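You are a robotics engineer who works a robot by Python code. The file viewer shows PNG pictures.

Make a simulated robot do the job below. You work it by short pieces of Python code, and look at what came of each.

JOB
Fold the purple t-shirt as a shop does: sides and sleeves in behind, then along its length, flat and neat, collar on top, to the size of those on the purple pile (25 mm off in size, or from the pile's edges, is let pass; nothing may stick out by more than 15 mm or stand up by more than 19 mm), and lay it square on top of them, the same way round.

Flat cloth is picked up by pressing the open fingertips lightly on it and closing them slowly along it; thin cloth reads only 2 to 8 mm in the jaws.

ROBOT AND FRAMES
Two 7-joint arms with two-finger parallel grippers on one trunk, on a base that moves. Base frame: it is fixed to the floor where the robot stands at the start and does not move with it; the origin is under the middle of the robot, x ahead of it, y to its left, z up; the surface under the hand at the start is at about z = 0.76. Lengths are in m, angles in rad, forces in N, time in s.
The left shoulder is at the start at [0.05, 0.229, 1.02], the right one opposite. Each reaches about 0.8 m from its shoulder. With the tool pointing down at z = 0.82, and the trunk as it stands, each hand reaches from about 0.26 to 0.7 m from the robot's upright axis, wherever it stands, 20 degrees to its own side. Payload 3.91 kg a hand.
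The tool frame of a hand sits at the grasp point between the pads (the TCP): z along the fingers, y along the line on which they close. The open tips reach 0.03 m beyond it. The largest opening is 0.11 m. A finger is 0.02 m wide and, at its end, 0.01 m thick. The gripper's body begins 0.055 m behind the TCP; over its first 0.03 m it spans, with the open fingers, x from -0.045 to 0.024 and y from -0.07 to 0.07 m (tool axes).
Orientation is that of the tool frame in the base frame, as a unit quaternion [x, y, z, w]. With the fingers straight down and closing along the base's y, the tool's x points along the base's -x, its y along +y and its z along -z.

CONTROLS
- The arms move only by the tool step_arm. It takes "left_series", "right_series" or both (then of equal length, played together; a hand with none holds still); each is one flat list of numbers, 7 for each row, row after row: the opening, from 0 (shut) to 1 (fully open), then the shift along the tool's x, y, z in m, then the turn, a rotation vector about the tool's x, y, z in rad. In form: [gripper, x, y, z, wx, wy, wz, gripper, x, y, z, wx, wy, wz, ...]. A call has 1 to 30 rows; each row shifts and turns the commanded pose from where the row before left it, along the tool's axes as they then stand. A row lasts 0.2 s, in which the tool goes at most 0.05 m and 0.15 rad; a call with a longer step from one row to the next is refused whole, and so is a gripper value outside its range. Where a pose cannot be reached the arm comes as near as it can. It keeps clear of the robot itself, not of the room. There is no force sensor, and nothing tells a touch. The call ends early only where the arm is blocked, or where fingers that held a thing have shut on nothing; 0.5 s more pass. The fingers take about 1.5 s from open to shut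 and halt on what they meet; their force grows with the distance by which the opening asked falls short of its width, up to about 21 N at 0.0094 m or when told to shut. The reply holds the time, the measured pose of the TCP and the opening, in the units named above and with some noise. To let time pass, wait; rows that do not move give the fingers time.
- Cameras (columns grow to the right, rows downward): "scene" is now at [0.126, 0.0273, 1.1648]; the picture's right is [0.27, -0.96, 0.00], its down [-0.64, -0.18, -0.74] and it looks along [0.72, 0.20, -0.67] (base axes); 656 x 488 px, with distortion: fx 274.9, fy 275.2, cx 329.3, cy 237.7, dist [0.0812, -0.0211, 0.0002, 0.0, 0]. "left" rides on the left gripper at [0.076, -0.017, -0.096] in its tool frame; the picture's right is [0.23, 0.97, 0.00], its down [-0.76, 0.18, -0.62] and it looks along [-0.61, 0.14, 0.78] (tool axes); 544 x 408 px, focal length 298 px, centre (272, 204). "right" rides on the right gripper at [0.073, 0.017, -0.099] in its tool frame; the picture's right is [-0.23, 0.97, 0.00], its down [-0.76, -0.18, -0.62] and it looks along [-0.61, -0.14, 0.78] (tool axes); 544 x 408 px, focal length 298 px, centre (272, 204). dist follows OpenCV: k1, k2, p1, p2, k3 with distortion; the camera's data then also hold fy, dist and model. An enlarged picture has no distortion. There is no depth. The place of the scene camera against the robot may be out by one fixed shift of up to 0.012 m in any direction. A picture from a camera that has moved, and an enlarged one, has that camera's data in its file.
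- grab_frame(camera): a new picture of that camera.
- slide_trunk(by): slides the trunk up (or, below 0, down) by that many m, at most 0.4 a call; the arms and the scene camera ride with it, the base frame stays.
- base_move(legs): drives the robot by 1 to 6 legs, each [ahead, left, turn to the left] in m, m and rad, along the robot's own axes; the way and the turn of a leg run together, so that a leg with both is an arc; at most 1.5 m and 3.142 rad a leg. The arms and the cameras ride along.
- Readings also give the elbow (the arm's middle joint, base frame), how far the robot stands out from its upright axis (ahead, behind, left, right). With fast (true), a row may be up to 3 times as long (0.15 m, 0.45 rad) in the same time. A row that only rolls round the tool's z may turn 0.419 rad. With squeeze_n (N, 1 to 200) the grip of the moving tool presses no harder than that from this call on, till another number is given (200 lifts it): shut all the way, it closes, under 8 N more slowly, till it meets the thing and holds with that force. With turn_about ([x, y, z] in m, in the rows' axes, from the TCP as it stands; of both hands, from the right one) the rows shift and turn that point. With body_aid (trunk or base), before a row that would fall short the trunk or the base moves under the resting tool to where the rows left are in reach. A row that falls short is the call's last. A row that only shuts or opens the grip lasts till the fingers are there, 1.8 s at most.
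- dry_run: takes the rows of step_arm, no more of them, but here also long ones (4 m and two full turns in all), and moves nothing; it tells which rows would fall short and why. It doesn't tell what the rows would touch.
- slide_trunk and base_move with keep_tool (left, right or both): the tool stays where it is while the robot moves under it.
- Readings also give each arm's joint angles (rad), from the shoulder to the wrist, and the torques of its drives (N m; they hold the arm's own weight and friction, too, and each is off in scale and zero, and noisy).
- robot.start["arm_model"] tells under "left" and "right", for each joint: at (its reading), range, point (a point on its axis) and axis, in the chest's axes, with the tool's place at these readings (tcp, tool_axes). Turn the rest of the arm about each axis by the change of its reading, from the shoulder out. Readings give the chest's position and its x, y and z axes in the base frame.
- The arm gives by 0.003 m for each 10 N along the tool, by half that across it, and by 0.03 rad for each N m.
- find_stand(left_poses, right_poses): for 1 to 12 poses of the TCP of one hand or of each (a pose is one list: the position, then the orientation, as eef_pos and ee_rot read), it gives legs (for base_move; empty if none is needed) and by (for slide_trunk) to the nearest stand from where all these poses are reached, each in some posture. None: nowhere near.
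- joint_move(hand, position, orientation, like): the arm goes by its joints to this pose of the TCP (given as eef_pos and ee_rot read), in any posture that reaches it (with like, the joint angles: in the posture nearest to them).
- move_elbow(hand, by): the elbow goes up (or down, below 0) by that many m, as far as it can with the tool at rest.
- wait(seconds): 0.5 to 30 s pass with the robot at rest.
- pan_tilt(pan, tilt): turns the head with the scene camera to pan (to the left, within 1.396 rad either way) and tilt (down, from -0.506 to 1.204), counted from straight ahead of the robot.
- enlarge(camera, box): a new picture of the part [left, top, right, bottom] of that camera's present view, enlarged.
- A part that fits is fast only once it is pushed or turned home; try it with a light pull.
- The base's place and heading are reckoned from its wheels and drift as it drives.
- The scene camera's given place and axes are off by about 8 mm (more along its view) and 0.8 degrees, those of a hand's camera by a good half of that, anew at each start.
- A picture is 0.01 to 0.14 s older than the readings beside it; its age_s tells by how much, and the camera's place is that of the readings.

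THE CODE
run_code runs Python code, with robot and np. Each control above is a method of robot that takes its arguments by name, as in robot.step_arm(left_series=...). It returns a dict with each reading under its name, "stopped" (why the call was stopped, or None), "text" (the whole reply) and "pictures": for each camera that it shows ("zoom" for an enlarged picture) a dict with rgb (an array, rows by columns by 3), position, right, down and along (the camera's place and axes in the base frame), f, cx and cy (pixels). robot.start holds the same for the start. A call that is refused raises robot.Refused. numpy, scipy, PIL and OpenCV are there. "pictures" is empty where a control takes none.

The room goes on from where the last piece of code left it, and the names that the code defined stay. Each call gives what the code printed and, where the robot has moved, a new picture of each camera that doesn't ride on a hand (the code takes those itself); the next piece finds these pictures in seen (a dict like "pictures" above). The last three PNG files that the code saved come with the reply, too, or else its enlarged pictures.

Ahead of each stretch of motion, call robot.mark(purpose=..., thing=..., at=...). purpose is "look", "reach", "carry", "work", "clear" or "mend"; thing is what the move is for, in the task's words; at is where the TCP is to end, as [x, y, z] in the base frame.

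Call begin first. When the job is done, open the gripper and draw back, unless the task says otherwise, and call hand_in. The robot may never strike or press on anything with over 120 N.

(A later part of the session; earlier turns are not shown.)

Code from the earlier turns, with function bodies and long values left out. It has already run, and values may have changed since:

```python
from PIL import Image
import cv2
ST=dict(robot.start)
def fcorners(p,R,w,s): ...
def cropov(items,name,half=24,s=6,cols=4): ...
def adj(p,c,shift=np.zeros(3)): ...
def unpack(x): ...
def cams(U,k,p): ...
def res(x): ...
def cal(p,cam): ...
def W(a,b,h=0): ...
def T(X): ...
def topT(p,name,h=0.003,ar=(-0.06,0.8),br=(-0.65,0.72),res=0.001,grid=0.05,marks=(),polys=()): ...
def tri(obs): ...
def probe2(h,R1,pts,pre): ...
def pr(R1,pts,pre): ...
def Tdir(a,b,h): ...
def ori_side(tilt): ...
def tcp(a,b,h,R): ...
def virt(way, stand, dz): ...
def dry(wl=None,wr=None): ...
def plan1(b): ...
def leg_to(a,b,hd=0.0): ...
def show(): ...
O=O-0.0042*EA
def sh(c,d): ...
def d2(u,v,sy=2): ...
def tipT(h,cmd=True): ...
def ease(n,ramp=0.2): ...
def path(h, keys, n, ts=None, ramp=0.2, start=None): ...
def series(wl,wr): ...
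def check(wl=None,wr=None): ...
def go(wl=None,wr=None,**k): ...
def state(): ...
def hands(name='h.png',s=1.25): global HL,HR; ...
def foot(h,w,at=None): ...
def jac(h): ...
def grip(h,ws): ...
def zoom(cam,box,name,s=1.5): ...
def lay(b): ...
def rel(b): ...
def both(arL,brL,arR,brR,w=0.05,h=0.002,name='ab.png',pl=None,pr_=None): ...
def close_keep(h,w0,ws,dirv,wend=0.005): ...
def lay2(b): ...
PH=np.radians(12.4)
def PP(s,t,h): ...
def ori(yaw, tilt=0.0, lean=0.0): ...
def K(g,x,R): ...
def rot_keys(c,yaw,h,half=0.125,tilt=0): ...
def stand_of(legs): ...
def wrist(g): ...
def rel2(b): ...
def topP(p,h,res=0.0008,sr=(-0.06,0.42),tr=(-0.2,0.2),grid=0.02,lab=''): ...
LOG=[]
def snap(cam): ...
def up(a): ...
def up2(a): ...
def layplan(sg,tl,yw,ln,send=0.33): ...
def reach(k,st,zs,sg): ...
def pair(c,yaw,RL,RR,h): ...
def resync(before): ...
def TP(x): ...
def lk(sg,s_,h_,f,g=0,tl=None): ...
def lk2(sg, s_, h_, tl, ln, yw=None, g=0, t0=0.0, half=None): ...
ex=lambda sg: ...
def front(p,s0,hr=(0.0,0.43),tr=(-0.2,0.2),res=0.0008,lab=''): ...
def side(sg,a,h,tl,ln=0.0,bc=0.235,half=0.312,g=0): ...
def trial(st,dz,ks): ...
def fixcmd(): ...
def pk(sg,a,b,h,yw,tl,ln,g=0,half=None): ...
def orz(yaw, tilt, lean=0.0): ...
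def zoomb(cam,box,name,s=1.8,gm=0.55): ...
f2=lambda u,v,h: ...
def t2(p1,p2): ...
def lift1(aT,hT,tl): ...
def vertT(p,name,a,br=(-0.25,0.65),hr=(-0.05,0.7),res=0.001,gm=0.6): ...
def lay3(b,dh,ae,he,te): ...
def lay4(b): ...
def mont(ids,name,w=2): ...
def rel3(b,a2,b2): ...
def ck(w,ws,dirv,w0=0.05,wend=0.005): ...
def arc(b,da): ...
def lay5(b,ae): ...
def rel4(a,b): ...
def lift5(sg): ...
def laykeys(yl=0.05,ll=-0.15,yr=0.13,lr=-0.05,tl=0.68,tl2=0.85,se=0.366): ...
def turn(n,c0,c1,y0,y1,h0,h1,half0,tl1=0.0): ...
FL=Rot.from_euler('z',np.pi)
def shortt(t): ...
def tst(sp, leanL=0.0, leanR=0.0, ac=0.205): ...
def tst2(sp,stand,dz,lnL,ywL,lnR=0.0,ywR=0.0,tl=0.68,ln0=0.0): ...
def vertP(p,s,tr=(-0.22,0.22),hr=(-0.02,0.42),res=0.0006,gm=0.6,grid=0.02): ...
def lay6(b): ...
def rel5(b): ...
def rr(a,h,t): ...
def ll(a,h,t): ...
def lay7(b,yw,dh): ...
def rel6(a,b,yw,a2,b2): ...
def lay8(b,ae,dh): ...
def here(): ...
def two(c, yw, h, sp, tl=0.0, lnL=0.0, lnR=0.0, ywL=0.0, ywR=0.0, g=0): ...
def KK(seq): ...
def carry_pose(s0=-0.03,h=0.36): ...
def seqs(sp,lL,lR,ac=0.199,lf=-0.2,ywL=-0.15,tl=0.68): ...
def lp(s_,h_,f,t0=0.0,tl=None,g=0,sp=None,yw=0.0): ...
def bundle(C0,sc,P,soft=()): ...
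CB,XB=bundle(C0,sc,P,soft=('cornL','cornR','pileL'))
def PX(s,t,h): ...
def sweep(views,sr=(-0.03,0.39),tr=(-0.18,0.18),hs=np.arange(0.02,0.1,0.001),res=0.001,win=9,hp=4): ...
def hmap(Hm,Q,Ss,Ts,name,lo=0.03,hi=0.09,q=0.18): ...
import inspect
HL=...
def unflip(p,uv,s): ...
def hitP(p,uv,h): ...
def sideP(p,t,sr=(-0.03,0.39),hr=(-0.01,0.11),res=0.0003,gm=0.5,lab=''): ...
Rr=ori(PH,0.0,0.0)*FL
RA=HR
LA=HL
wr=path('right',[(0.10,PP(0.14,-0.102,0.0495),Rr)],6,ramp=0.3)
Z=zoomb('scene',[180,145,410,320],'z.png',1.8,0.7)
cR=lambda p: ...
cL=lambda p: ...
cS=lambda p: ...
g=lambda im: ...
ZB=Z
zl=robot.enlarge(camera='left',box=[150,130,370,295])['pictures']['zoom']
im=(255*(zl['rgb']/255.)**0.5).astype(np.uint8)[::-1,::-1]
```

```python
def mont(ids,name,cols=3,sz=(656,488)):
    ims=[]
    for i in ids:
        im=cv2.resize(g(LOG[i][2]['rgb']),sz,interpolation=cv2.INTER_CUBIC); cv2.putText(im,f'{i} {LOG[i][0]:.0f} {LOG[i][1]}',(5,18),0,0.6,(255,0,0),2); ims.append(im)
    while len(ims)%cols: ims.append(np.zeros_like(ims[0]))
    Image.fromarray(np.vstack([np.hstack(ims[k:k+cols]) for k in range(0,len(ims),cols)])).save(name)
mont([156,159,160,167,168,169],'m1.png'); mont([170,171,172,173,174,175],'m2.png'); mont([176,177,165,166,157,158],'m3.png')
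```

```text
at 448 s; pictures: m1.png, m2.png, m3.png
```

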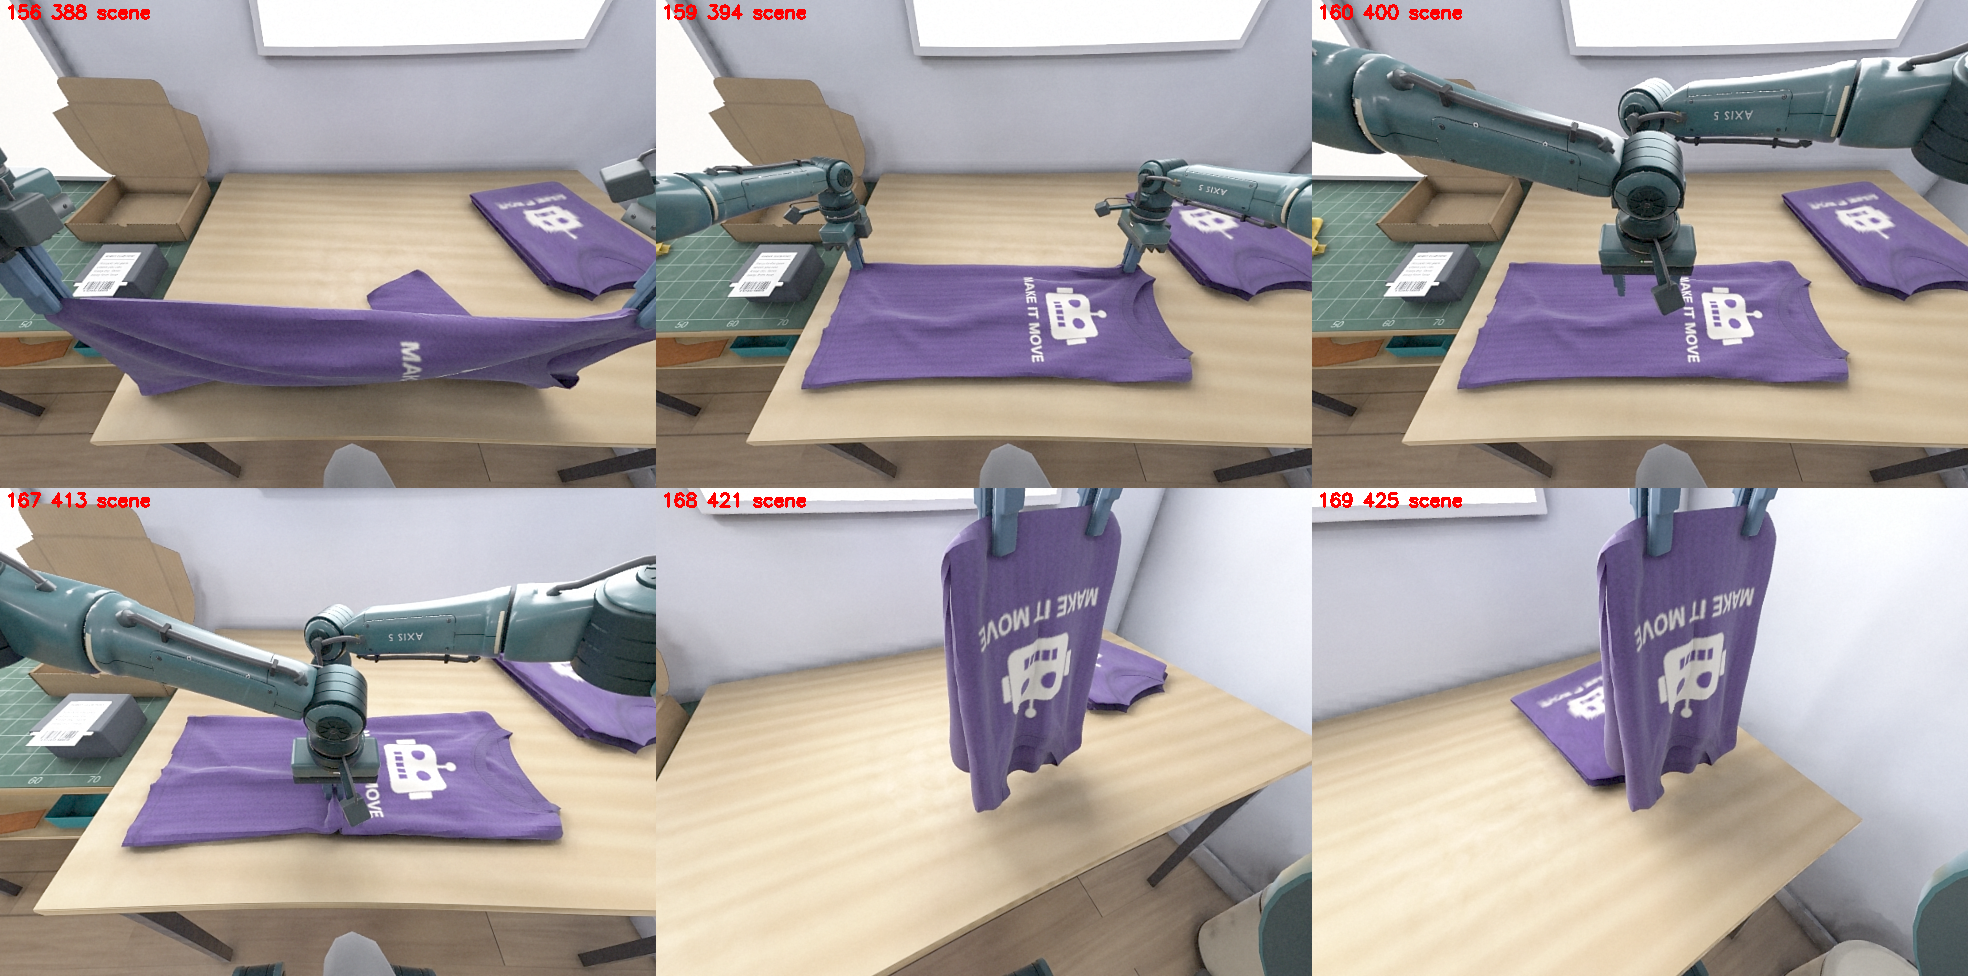

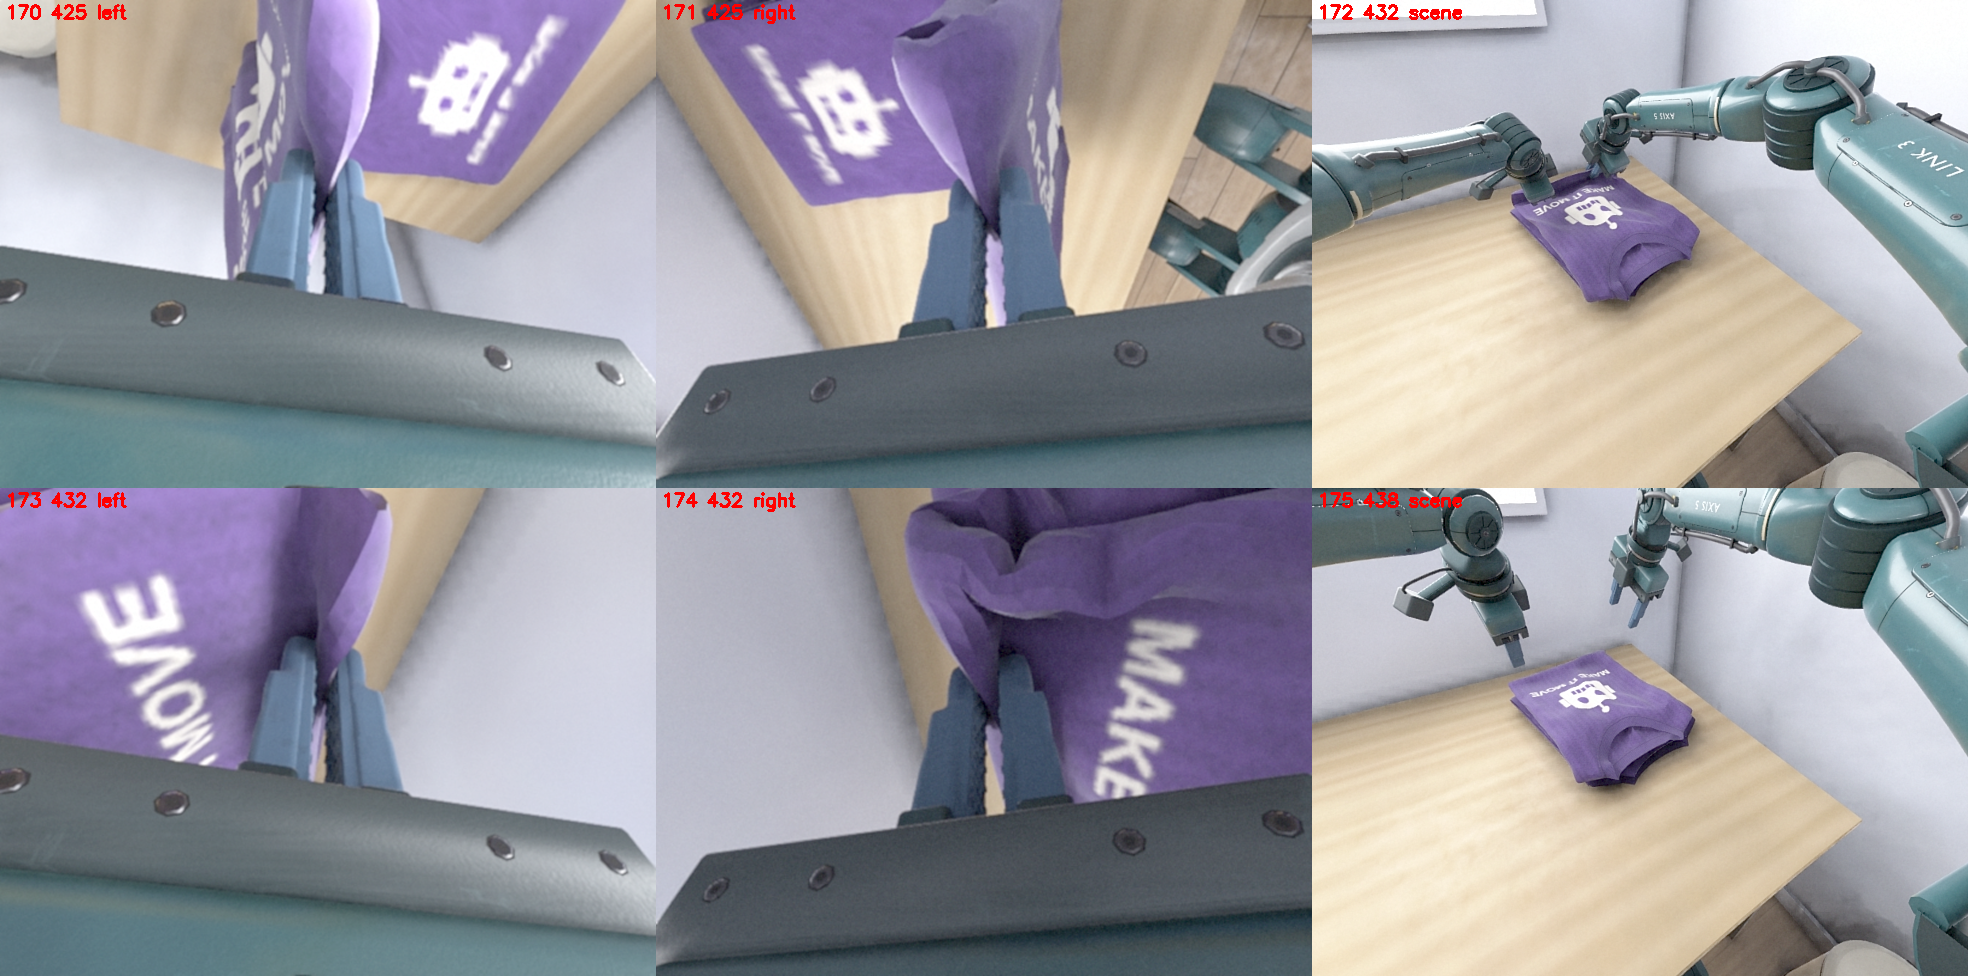

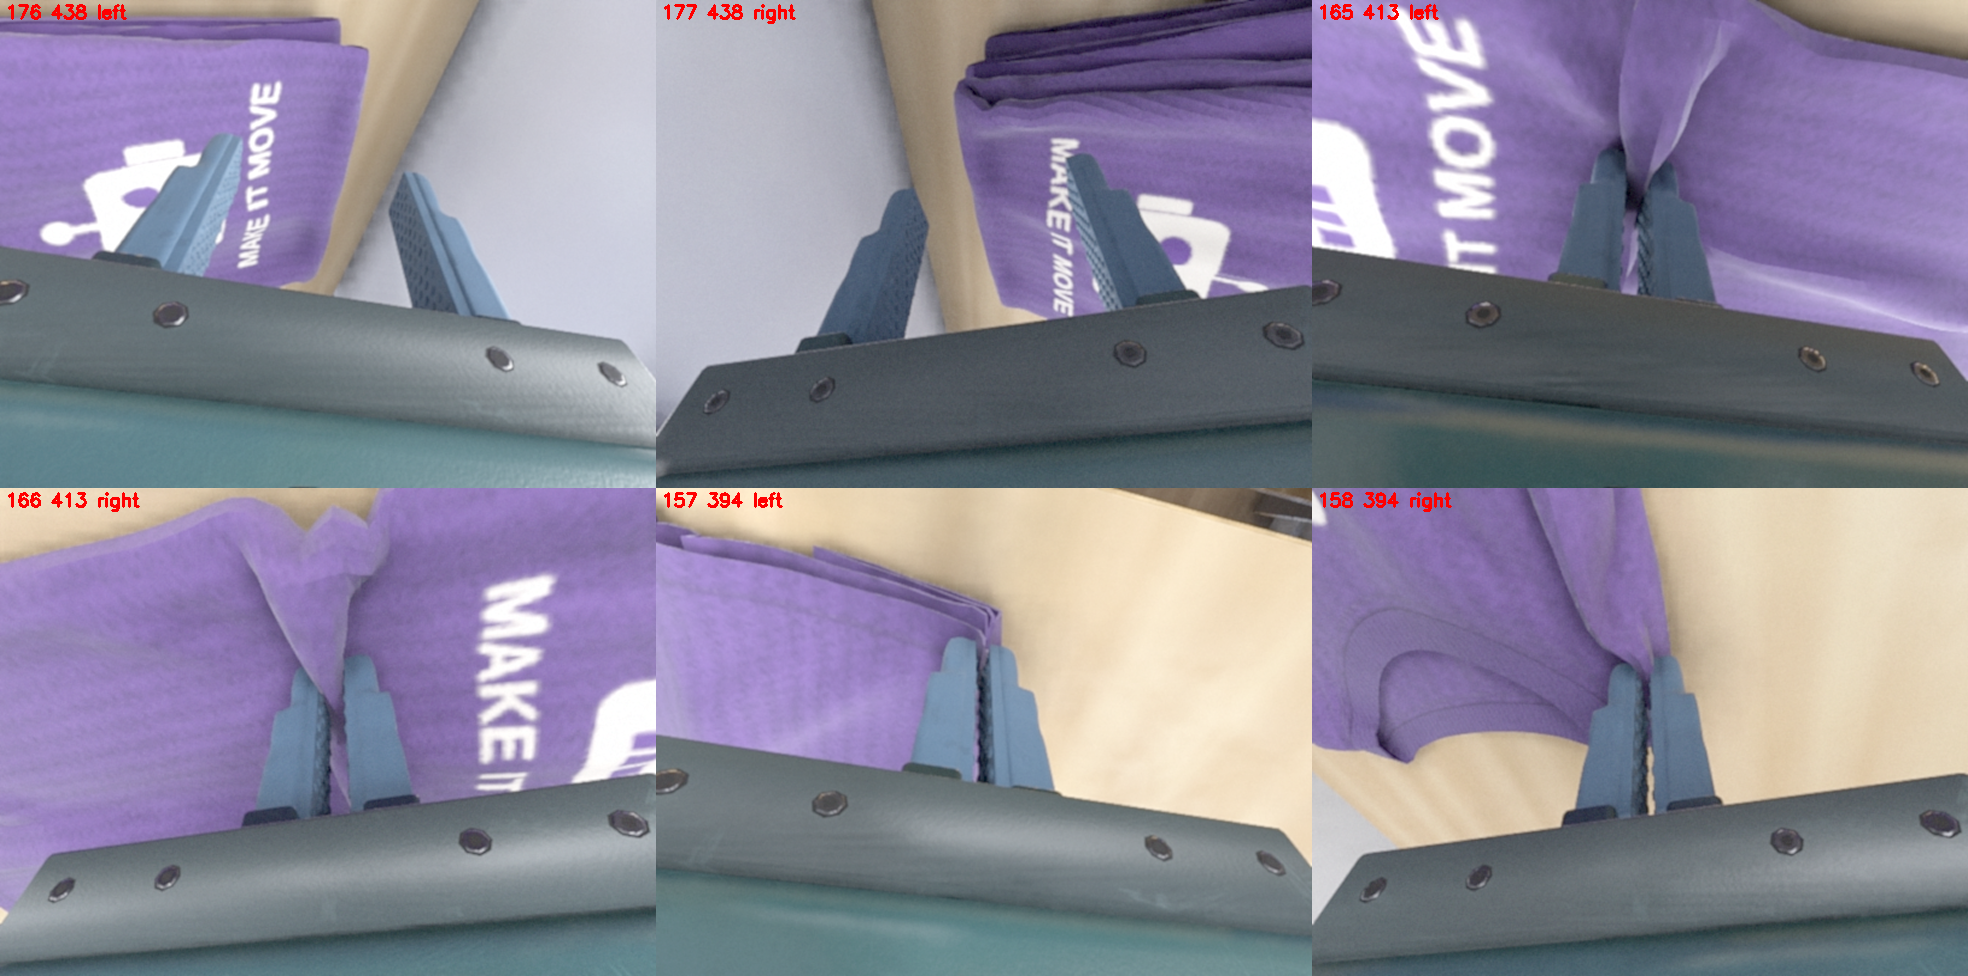

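```python
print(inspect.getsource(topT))
Osave=O.copy()
try:
    t_,c_,p_,O_=LOG[159]; O[:]=O_
    print(O_,Osave)
    im=topT(cal(p_,'scene'),0.008,ar=(0.0,0.45),br=(-0.45,0.5)) if 'ar' in inspect.signature(topT).parameters else None
finally:
    O[:]=Osave
if im is not None: Image.fromarray(im).save('t.png')
```

```text
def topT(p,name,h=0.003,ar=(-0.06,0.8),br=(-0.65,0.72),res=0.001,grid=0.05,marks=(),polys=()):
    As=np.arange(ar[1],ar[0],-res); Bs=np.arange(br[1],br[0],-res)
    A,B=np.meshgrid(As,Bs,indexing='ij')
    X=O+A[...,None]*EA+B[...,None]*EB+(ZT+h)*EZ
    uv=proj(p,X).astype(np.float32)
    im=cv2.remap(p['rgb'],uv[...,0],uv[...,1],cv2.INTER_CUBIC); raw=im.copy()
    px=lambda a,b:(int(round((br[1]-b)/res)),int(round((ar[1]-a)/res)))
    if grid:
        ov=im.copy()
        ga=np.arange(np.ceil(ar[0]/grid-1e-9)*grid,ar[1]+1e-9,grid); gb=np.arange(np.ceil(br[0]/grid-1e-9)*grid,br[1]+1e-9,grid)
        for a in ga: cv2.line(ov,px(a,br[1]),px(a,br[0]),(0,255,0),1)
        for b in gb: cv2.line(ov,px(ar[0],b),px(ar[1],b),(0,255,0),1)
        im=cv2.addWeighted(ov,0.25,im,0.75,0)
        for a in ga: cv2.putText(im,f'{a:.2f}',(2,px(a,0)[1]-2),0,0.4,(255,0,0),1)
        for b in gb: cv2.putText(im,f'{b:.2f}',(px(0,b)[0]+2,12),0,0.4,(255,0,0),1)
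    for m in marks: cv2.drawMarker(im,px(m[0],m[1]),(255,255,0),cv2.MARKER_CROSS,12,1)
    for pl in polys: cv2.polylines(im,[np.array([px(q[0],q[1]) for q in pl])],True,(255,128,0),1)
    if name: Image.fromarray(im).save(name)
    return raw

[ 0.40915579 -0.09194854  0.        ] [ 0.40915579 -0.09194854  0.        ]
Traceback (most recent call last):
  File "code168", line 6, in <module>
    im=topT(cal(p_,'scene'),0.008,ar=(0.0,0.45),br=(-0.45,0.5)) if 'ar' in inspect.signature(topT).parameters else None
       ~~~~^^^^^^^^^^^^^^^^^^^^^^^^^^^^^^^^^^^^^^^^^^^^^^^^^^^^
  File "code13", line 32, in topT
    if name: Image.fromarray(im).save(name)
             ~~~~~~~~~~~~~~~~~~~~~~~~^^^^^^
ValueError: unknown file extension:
at 448 s; pictures: none, as the robot has not moved
```

```python
Osave=O.copy()
try:
    t_,c_,p_,O_=LOG[159]; O[:]=O_
    topT(cal(p_,'scene'),'t.png',h=0.008,ar=(0.0,0.45),br=(-0.45,0.5),res=0.0006,grid=0.02)
finally:
    O[:]=Osave
```

```text
at 448 s; pictures: t.png
```

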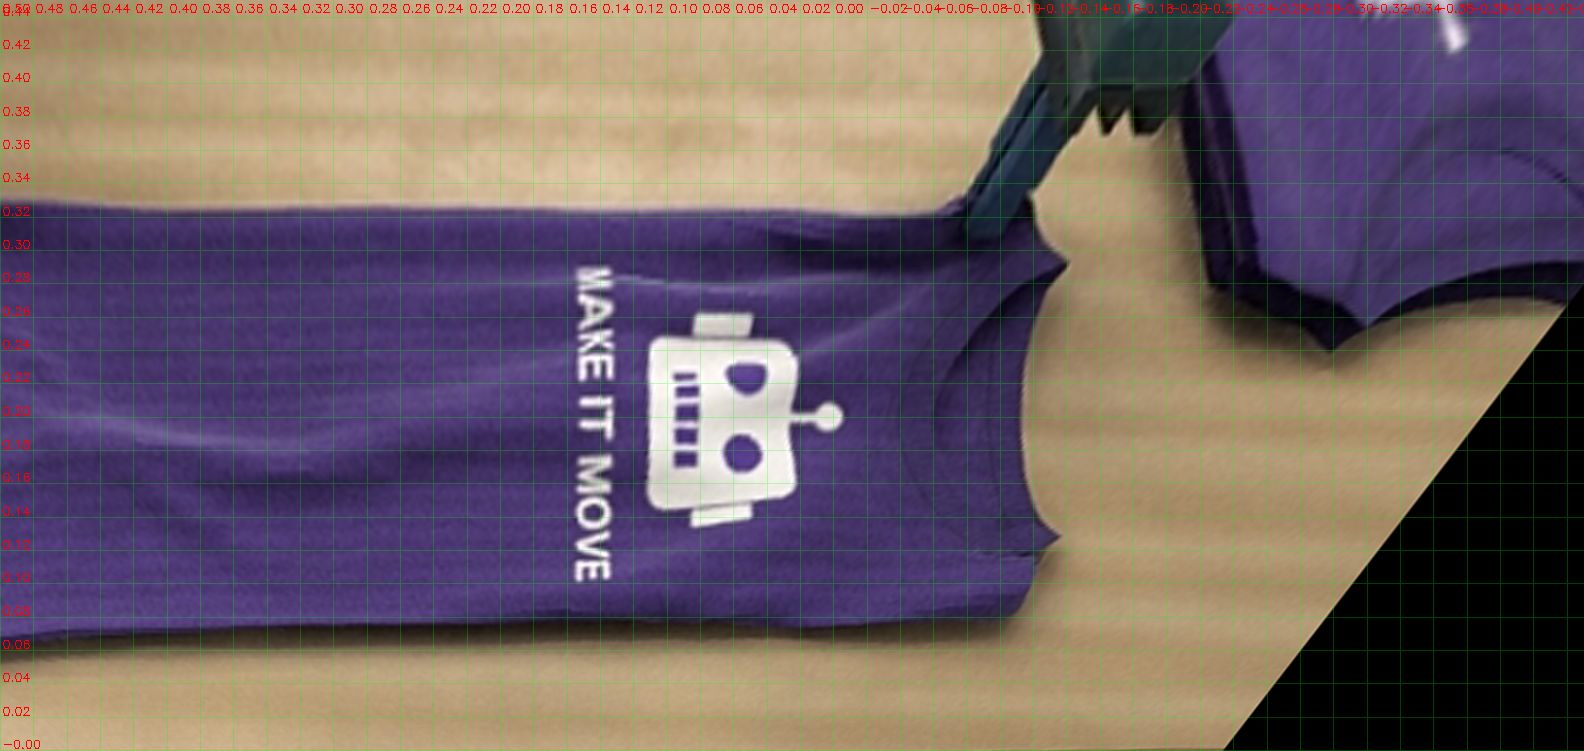

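```python
Rr2=ori(PH+0.04,0,0)*FL
print('near finger dt',(np.array(TP(T(tcp(*PP(0.14,-0.119,0.048),Rr2)+Rr2.apply([0,0.055,0.03])))).round(4)),(np.array(TP(T(tcp(*PP(0.14,-0.119,0.048),Rr2)+Rr2.apply([0,-0.055,0.03])))).round(4)))
wr=path('right',[(0.10,PP(0.14,-0.119,0.0485),Rr2)],6,ramp=0.3)
if check(None,wr):
    robot.mark(purpose='work',thing='purple t-shirt',at=[float(x) for x in wr[-1][1]])
    RA=HR; LA=HL
    go(None,wr); state()
    HL=snap('left');HR=snap('right'); Z=zoomb('scene',[180,145,410,320],'z.png',1.8,0.7)
    Image.fromarray(np.hstack([g(topP(cR(RA),0.04,res=0.0004,sr=(0,0.3),tr=(-0.18,0),lab='before')),g(topP(cR(HR),0.04,res=0.0004,sr=(0,0.3),tr=(-0.18,0),lab='after')),g(topP(cS(Z),0.058,res=0.00064,lab='h=.058'))[:750]])).save('t.png')
    Image.fromarray(np.vstack([sideP(cL(LA),0.12,lab='before t=.12'),sideP(cL(HL),0.12,lab='after t=.12')])).save('side.png')
```

```text
near finger dt [ 0.085  -0.1212  0.048 ] [ 0.195  -0.1168  0.048 ]
right_series 6 max step 0.0035 0.008
every row is in reach
left cmd [ 0.3499 -0.1313  0.055 ] meas [ 0.3515 -0.1306  0.0536] dR [-0.006  0.007 -0.   ] w 0.11 q [1.567, 0.674, -1.735, 1.815, 1.45, -0.759, -0.08] tau [13.39, 0.85, 7.22, 0.38, 0.05, 0.58, -0.03]
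right cmd [ 0.4194 -0.4477  0.0485] meas [ 0.4201 -0.444   0.0498] dR [ 0.     0.    -0.014] w 0.1001 q [1.765, 0.456, -2.101, 0.873, -1.143, 1.354, 1.499] tau [15.98, 0.23, 2.76, -2.9, -0.59, -0.01, -0.02]
at 450 s; pictures: scene, z.png, t.png, side.png
```

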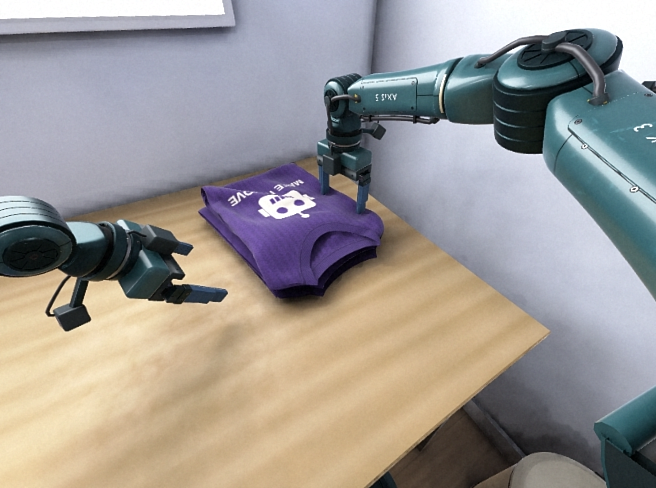

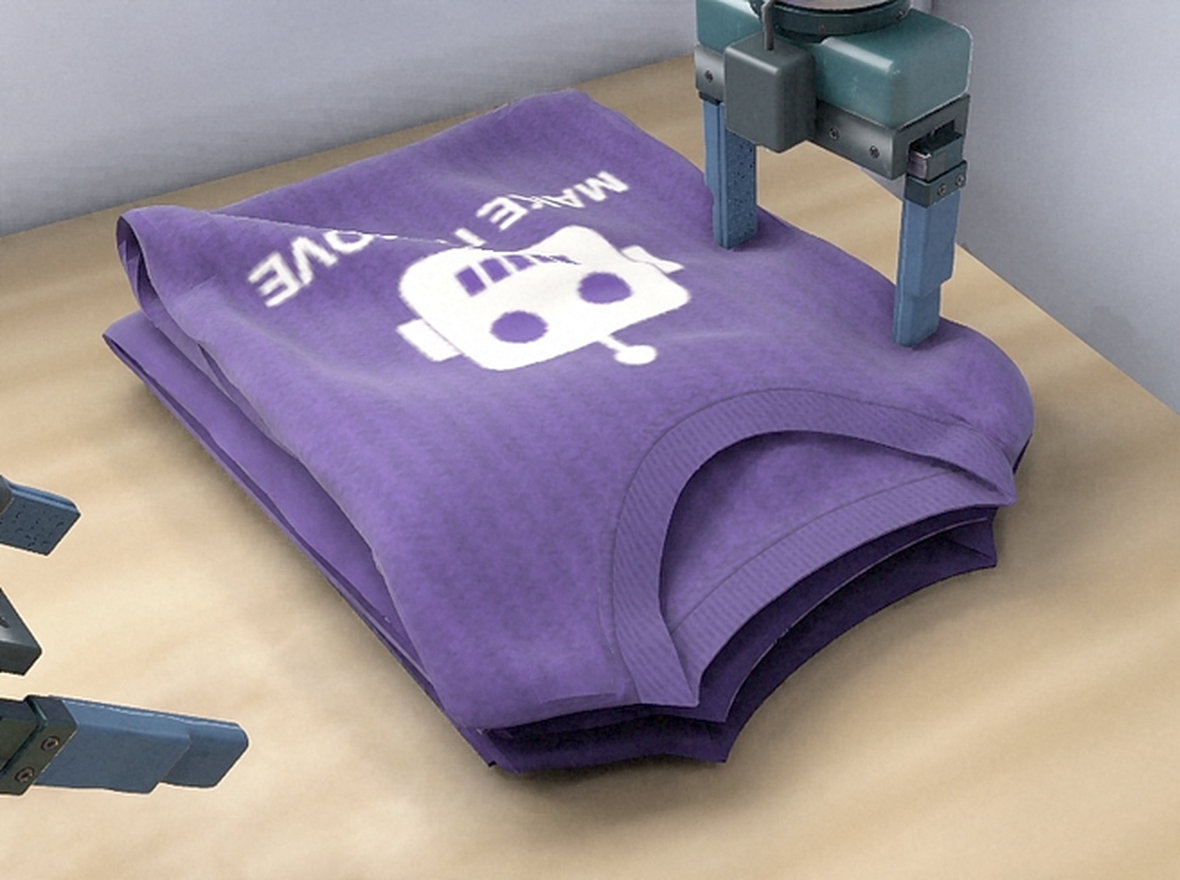

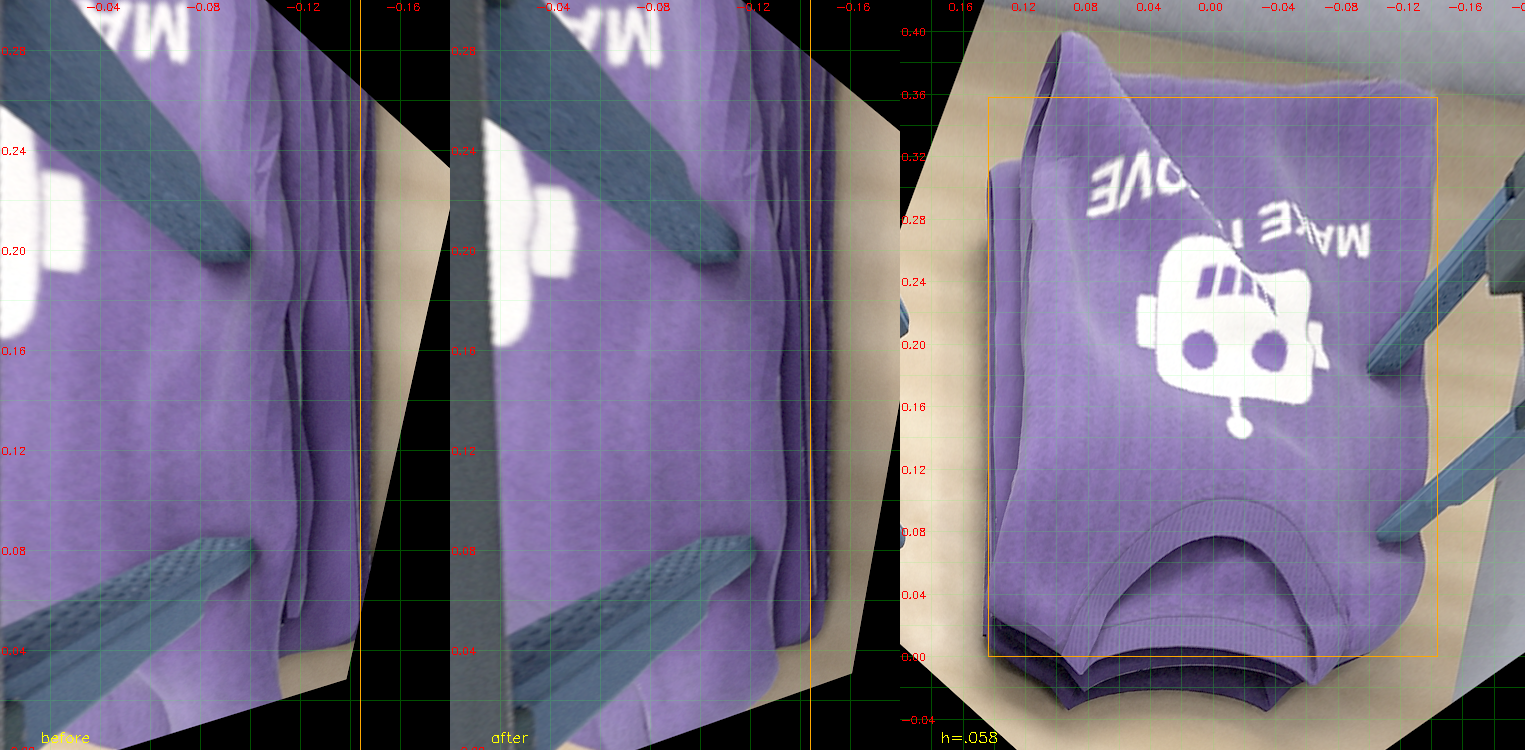

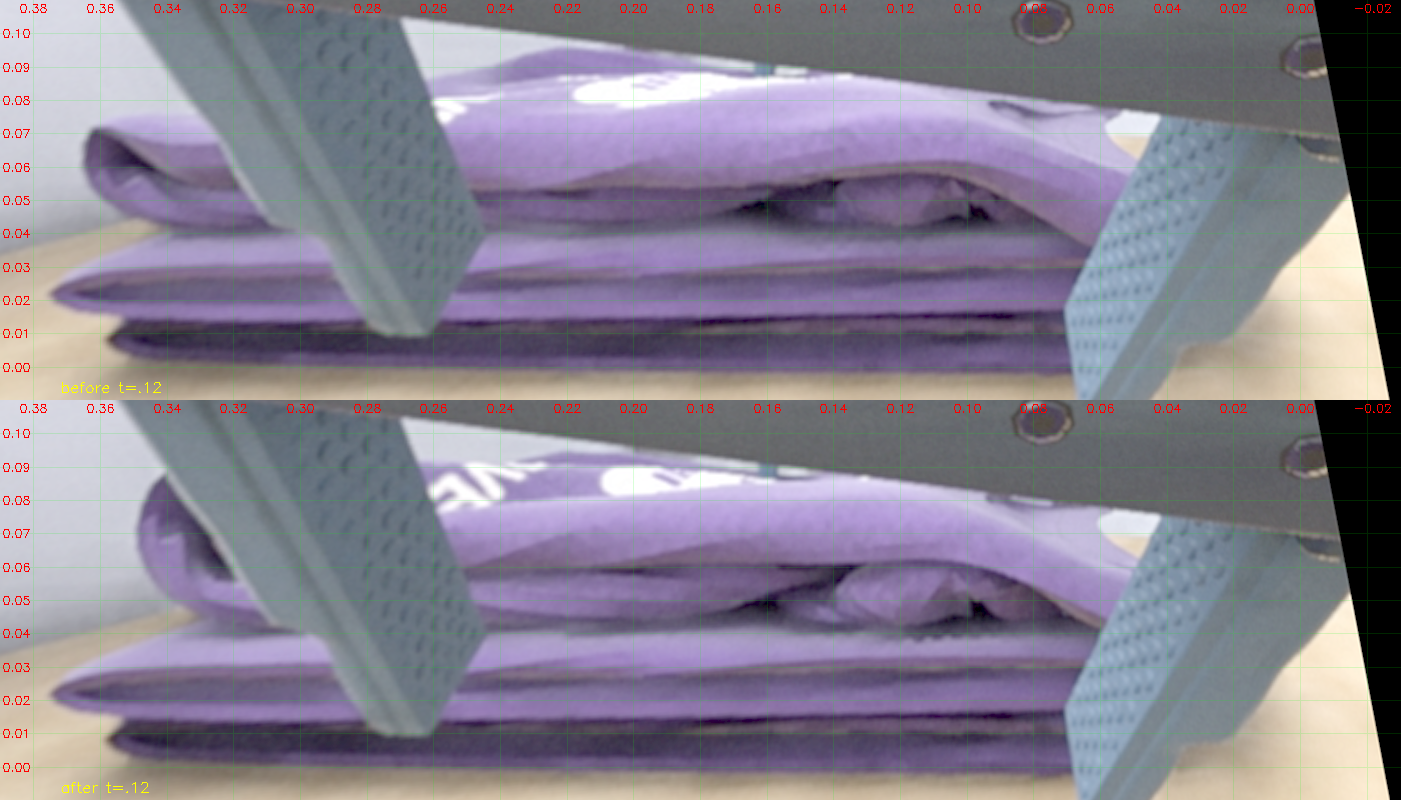

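```python
zl=robot.enlarge(camera='left',box=[150,140,350,290])['pictures']['zoom']
im=(255*(zl['rgb']/255.)**0.5).astype(np.uint8)[::-1,::-1]; Image.fromarray(im).resize((int(im.shape[1]*2.6),int(im.shape[0]*2.6)),Image.LANCZOS).save('zl.png')
zl2=robot.enlarge(camera='left',box=[165,160,285,250])['pictures']['zoom']
im=(255*(zl2['rgb']/255.)**0.5).astype(np.uint8)[::-1,::-1]; Image.fromarray(im).resize((int(im.shape[1]*2.6),int(im.shape[0]*2.6)),Image.LANCZOS).save('zl2.png')
print(ST['left_joint angles']); print({k:[j['range'] for j in v['joints']] if 'joints' in v else list(v) for k,v in robot.start['arm_model'].items() if k=='left'})
```

```text
[1.567, 0.674, -1.735, 1.815, 1.45, -0.759, -0.08]
{'left': ['at', 'range', 'point', 'axis', 'slides', 'tcp', 'tool_axes']}
at 450 s; pictures: zl.png, zl2.png
```

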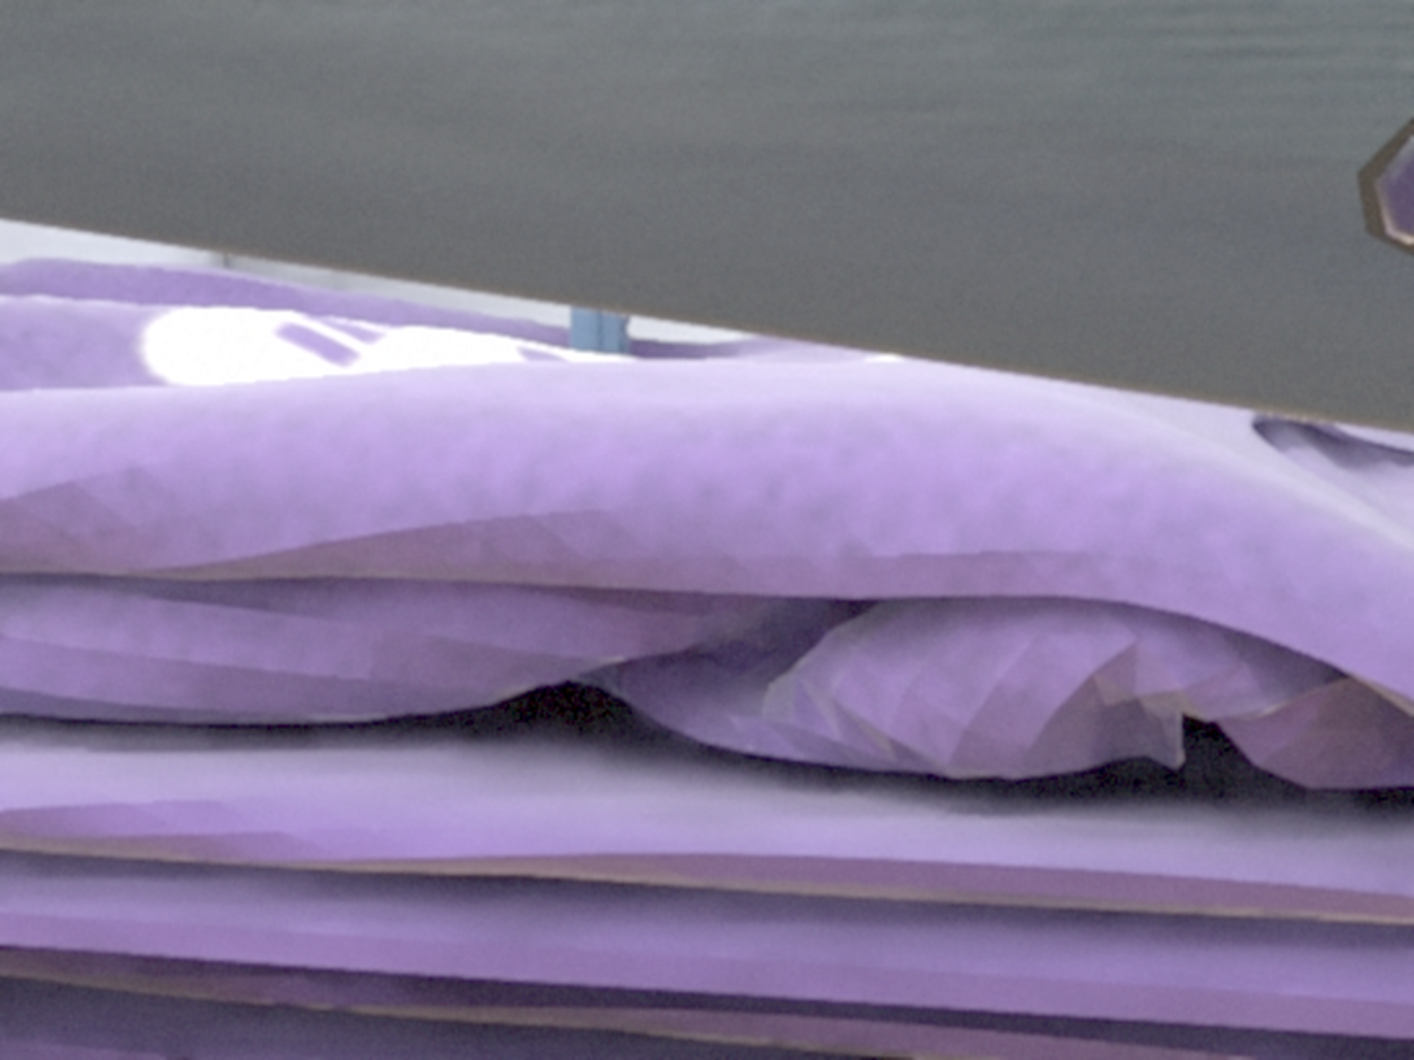

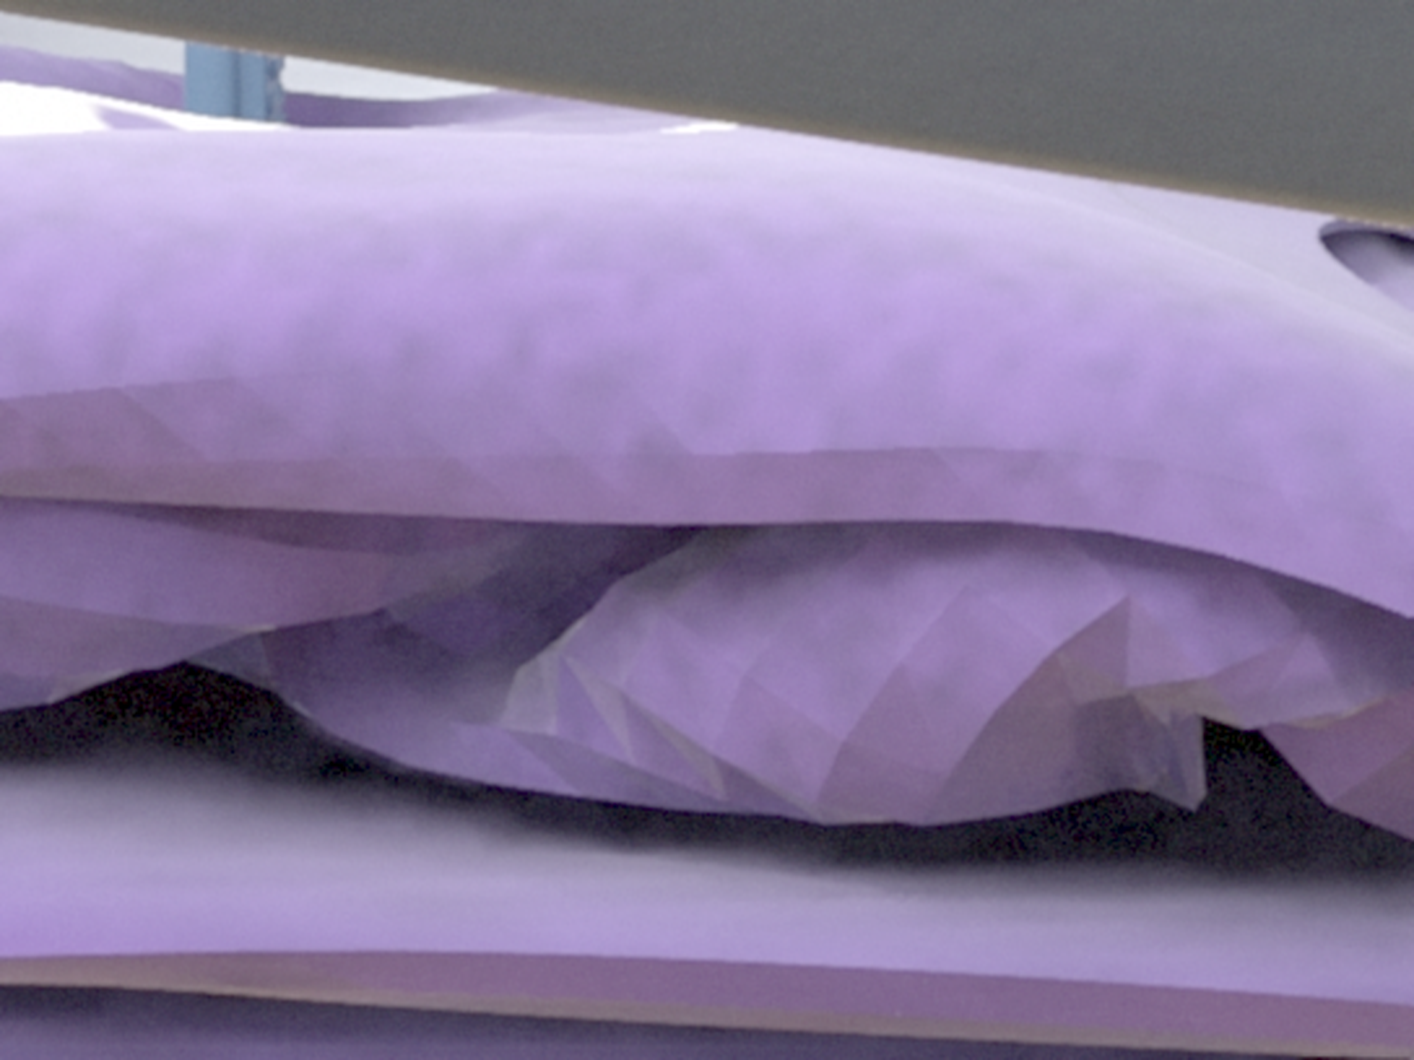

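```python
def LF(s,t,h,pdeg,w,yaw=0.0):
    # outer tip corner of the lower finger at (s,t,h); fingers point to the right, pitched down by p
    p=np.radians(pdeg); R=ori(PH-np.pi/2+yaw,np.pi/2-p)*FL
    n=-R.apply([0,1,0]); X=W(*PP(s,t,h))+n*(w/2+0.01)
    return (w,tuple(T(X)),R)
print(robot.start['arm_model']['left']['range'])
k=LF(0.16,0.135,0.04,32,0.065); print(TP(k[1]),k[2].as_matrix().round(2))
cam=tcp(*k[1],k[2])+k[2].apply([0.076,-0.017,-0.096]); print('cam',TP(T(cam)))
wl=path('left',[LF(0.158,0.165,0.052,34,0.075),LF(0.16,0.135,0.042,32,0.065)],16,ts=[0.75,1.0],ramp=0.25)
check(wl)
w2=wl+[K(*LF(*a)[0:1],LF(*a)[1],LF(*a)[2]) if False else (LF(*a)[0]/0.11,tcp(*LF(*a)[1],LF(*a)[2]),LF(*a)[2]) for a in [(0.16,0.1,0.036,30,0.065),(0.16,0.06,0.037,24,0.065),(0.08,0.07,0.04,24,0.065),(0.06,0.14,0.04,24,0.065),(0.24,0.08,0.04,24,0.065)]]
print(dry(w2))
for i,(g_,p_,R_) in enumerate(wl):
    pts=np.array([[x,y,z] for x in(-0.045,0.024) for y in(-0.07,0.07) for z in(-0.055,-0.085)]+[[x,sg*(g_*0.055+0.01),0.03] for x in(-0.01,0.01) for sg in(-1,1)]+[[0.095,-0.017,-0.096]])
    Q=np.array([TP(T(p_+R_.apply(q))) for q in pts]); print(i,'body hmin',Q[:8,2].min().round(3),'tmin',Q[:8,1].min().round(3),'tips',Q[8:12][np.argmin(Q[8:12,2])].round(3),Q[8:12][np.argmin(Q[8:12,1])].round(3),'cam',Q[12].round(3))
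```

```text
[[-1.15192, 2.96706], [-0.40143, 2.56563], [-2.56563, 2.56563], [0.03491, 2.51327], [-2.86234, 2.86234], [-2.00713, 2.00713], [-3.00197, 3.00197]]
[0.16       0.11247843 0.07604204] [[-0.93 -0.19  0.31]
 [-0.36  0.49 -0.79]
 [ 0.   -0.85 -0.53]]
cam [0.084      0.21032386 0.15722869]
left_series 16 max step 0.0088 0.171
every row is in reach
every row is in reach
0 body hmin 0.104 tmin 0.217 tips [0.077 0.209 0.046] [0.076 0.193 0.058] cam [0.116 0.355 0.097]
1 body hmin 0.112 tmin 0.211 tips [0.078 0.202 0.055] [0.079 0.187 0.067] cam [0.111 0.351 0.101]
2 body hmin 0.113 tmin 0.203 tips [0.203 0.214 0.057] [0.085 0.177 0.08 ] cam [0.104 0.344 0.107]
3 body hmin 0.109 tmin 0.194 tips [0.2   0.213 0.055] [0.093 0.166 0.094] cam [0.095 0.334 0.114]
4 body hmin 0.104 tmin 0.186 tips [0.194 0.21  0.054] [0.103 0.155 0.105] cam [0.087 0.323 0.122]
5 body hmin 0.099 tmin 0.18 tips [0.188 0.206 0.052] [0.113 0.145 0.115] cam [0.079 0.31  0.13 ]
6 body hmin 0.094 tmin 0.175 tips [0.181 0.201 0.051] [0.123 0.137 0.122] cam [0.073 0.297 0.138]
7 body hmin 0.09 tmin 0.172 tips [0.173 0.195 0.05 ] [0.134 0.129 0.128] cam [0.068 0.283 0.147]
8 body hmin 0.086 tmin 0.17 tips [0.165 0.187 0.05 ] [0.145 0.123 0.131] cam [0.065 0.268 0.155]
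9 body hmin 0.083 tmin 0.169 tips [0.157 0.178 0.05 ] [0.156 0.118 0.132] cam [0.063 0.253 0.164]
10 body hmin 0.081 tmin 0.169 tips [0.15  0.168 0.051] [0.165 0.113 0.131] cam [0.063 0.238 0.173]
11 body hmin 0.079 tmin 0.165 tips [0.169 0.159 0.052] [0.169 0.107 0.129] cam [0.064 0.229 0.174]
12 body hmin 0.074 tmin 0.158 tips [0.169 0.15  0.049] [0.149 0.101 0.125] cam [0.064 0.222 0.17 ]
13 body hmin 0.069 tmin 0.153 tips [0.17  0.142 0.046] [0.15  0.096 0.12 ] cam [0.065 0.216 0.165]
14 body hmin 0.066 tmin 0.149 tips [0.17  0.138 0.043] [0.17  0.092 0.116] cam [0.065 0.212 0.161]
15 body hmin 0.064 tmin 0.147 tips [0.17  0.135 0.042] [0.15  0.09  0.114] cam [0.065 0.21  0.159]
at 450 s; pictures: scene
```

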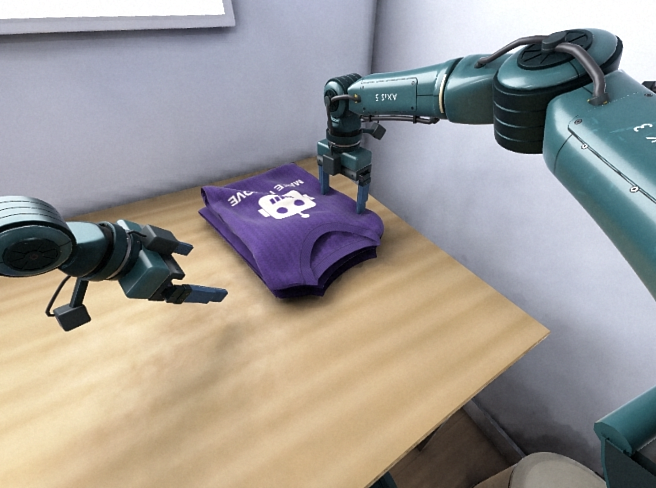

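```python
wl=path('left',[LF(0.162,0.165,0.052,34,0.075),LF(0.164,0.133,0.040,32,0.065)],19,ts=[0.75,1.0],ramp=0.2)
if check(wl):
    robot.mark(purpose='reach',thing='purple t-shirt',at=[float(x) for x in wl[-1][1]])
    go(wl); state()
    HL=snap('left'); im=g(HL['rgb']); Image.fromarray(im).resize((1360,1020),Image.LANCZOS).save('hl.png')
    Z=zoomb('scene',[180,145,410,320],'z.png',1.8,0.7)
```

```text
left_series 19 max step 0.0081 0.138
every row is in reach
left cmd [ 0.3936 -0.2185  0.076 ] meas [ 0.3958 -0.2174  0.0748] dR [-0.005 -0.008 -0.001] w 0.066 q [1.417, 0.511, -1.63, 1.508, 1.85, -0.464, 1.087] tau [15.39, 0.3, 7.25, 0.93, 0.24, 0.85, 0.01]
right cmd [ 0.4194 -0.4477  0.0485] meas [ 0.42   -0.4445  0.0495] dR [-0.001  0.003 -0.014] w 0.1001 q [1.773, 0.45, -2.129, 0.873, -1.121, 1.344, 1.494] tau [15.86, -0.05, 2.88, -2.79, -0.32, 0.02, 0.02]
at 455 s; pictures: scene, hl.png, z.png
```

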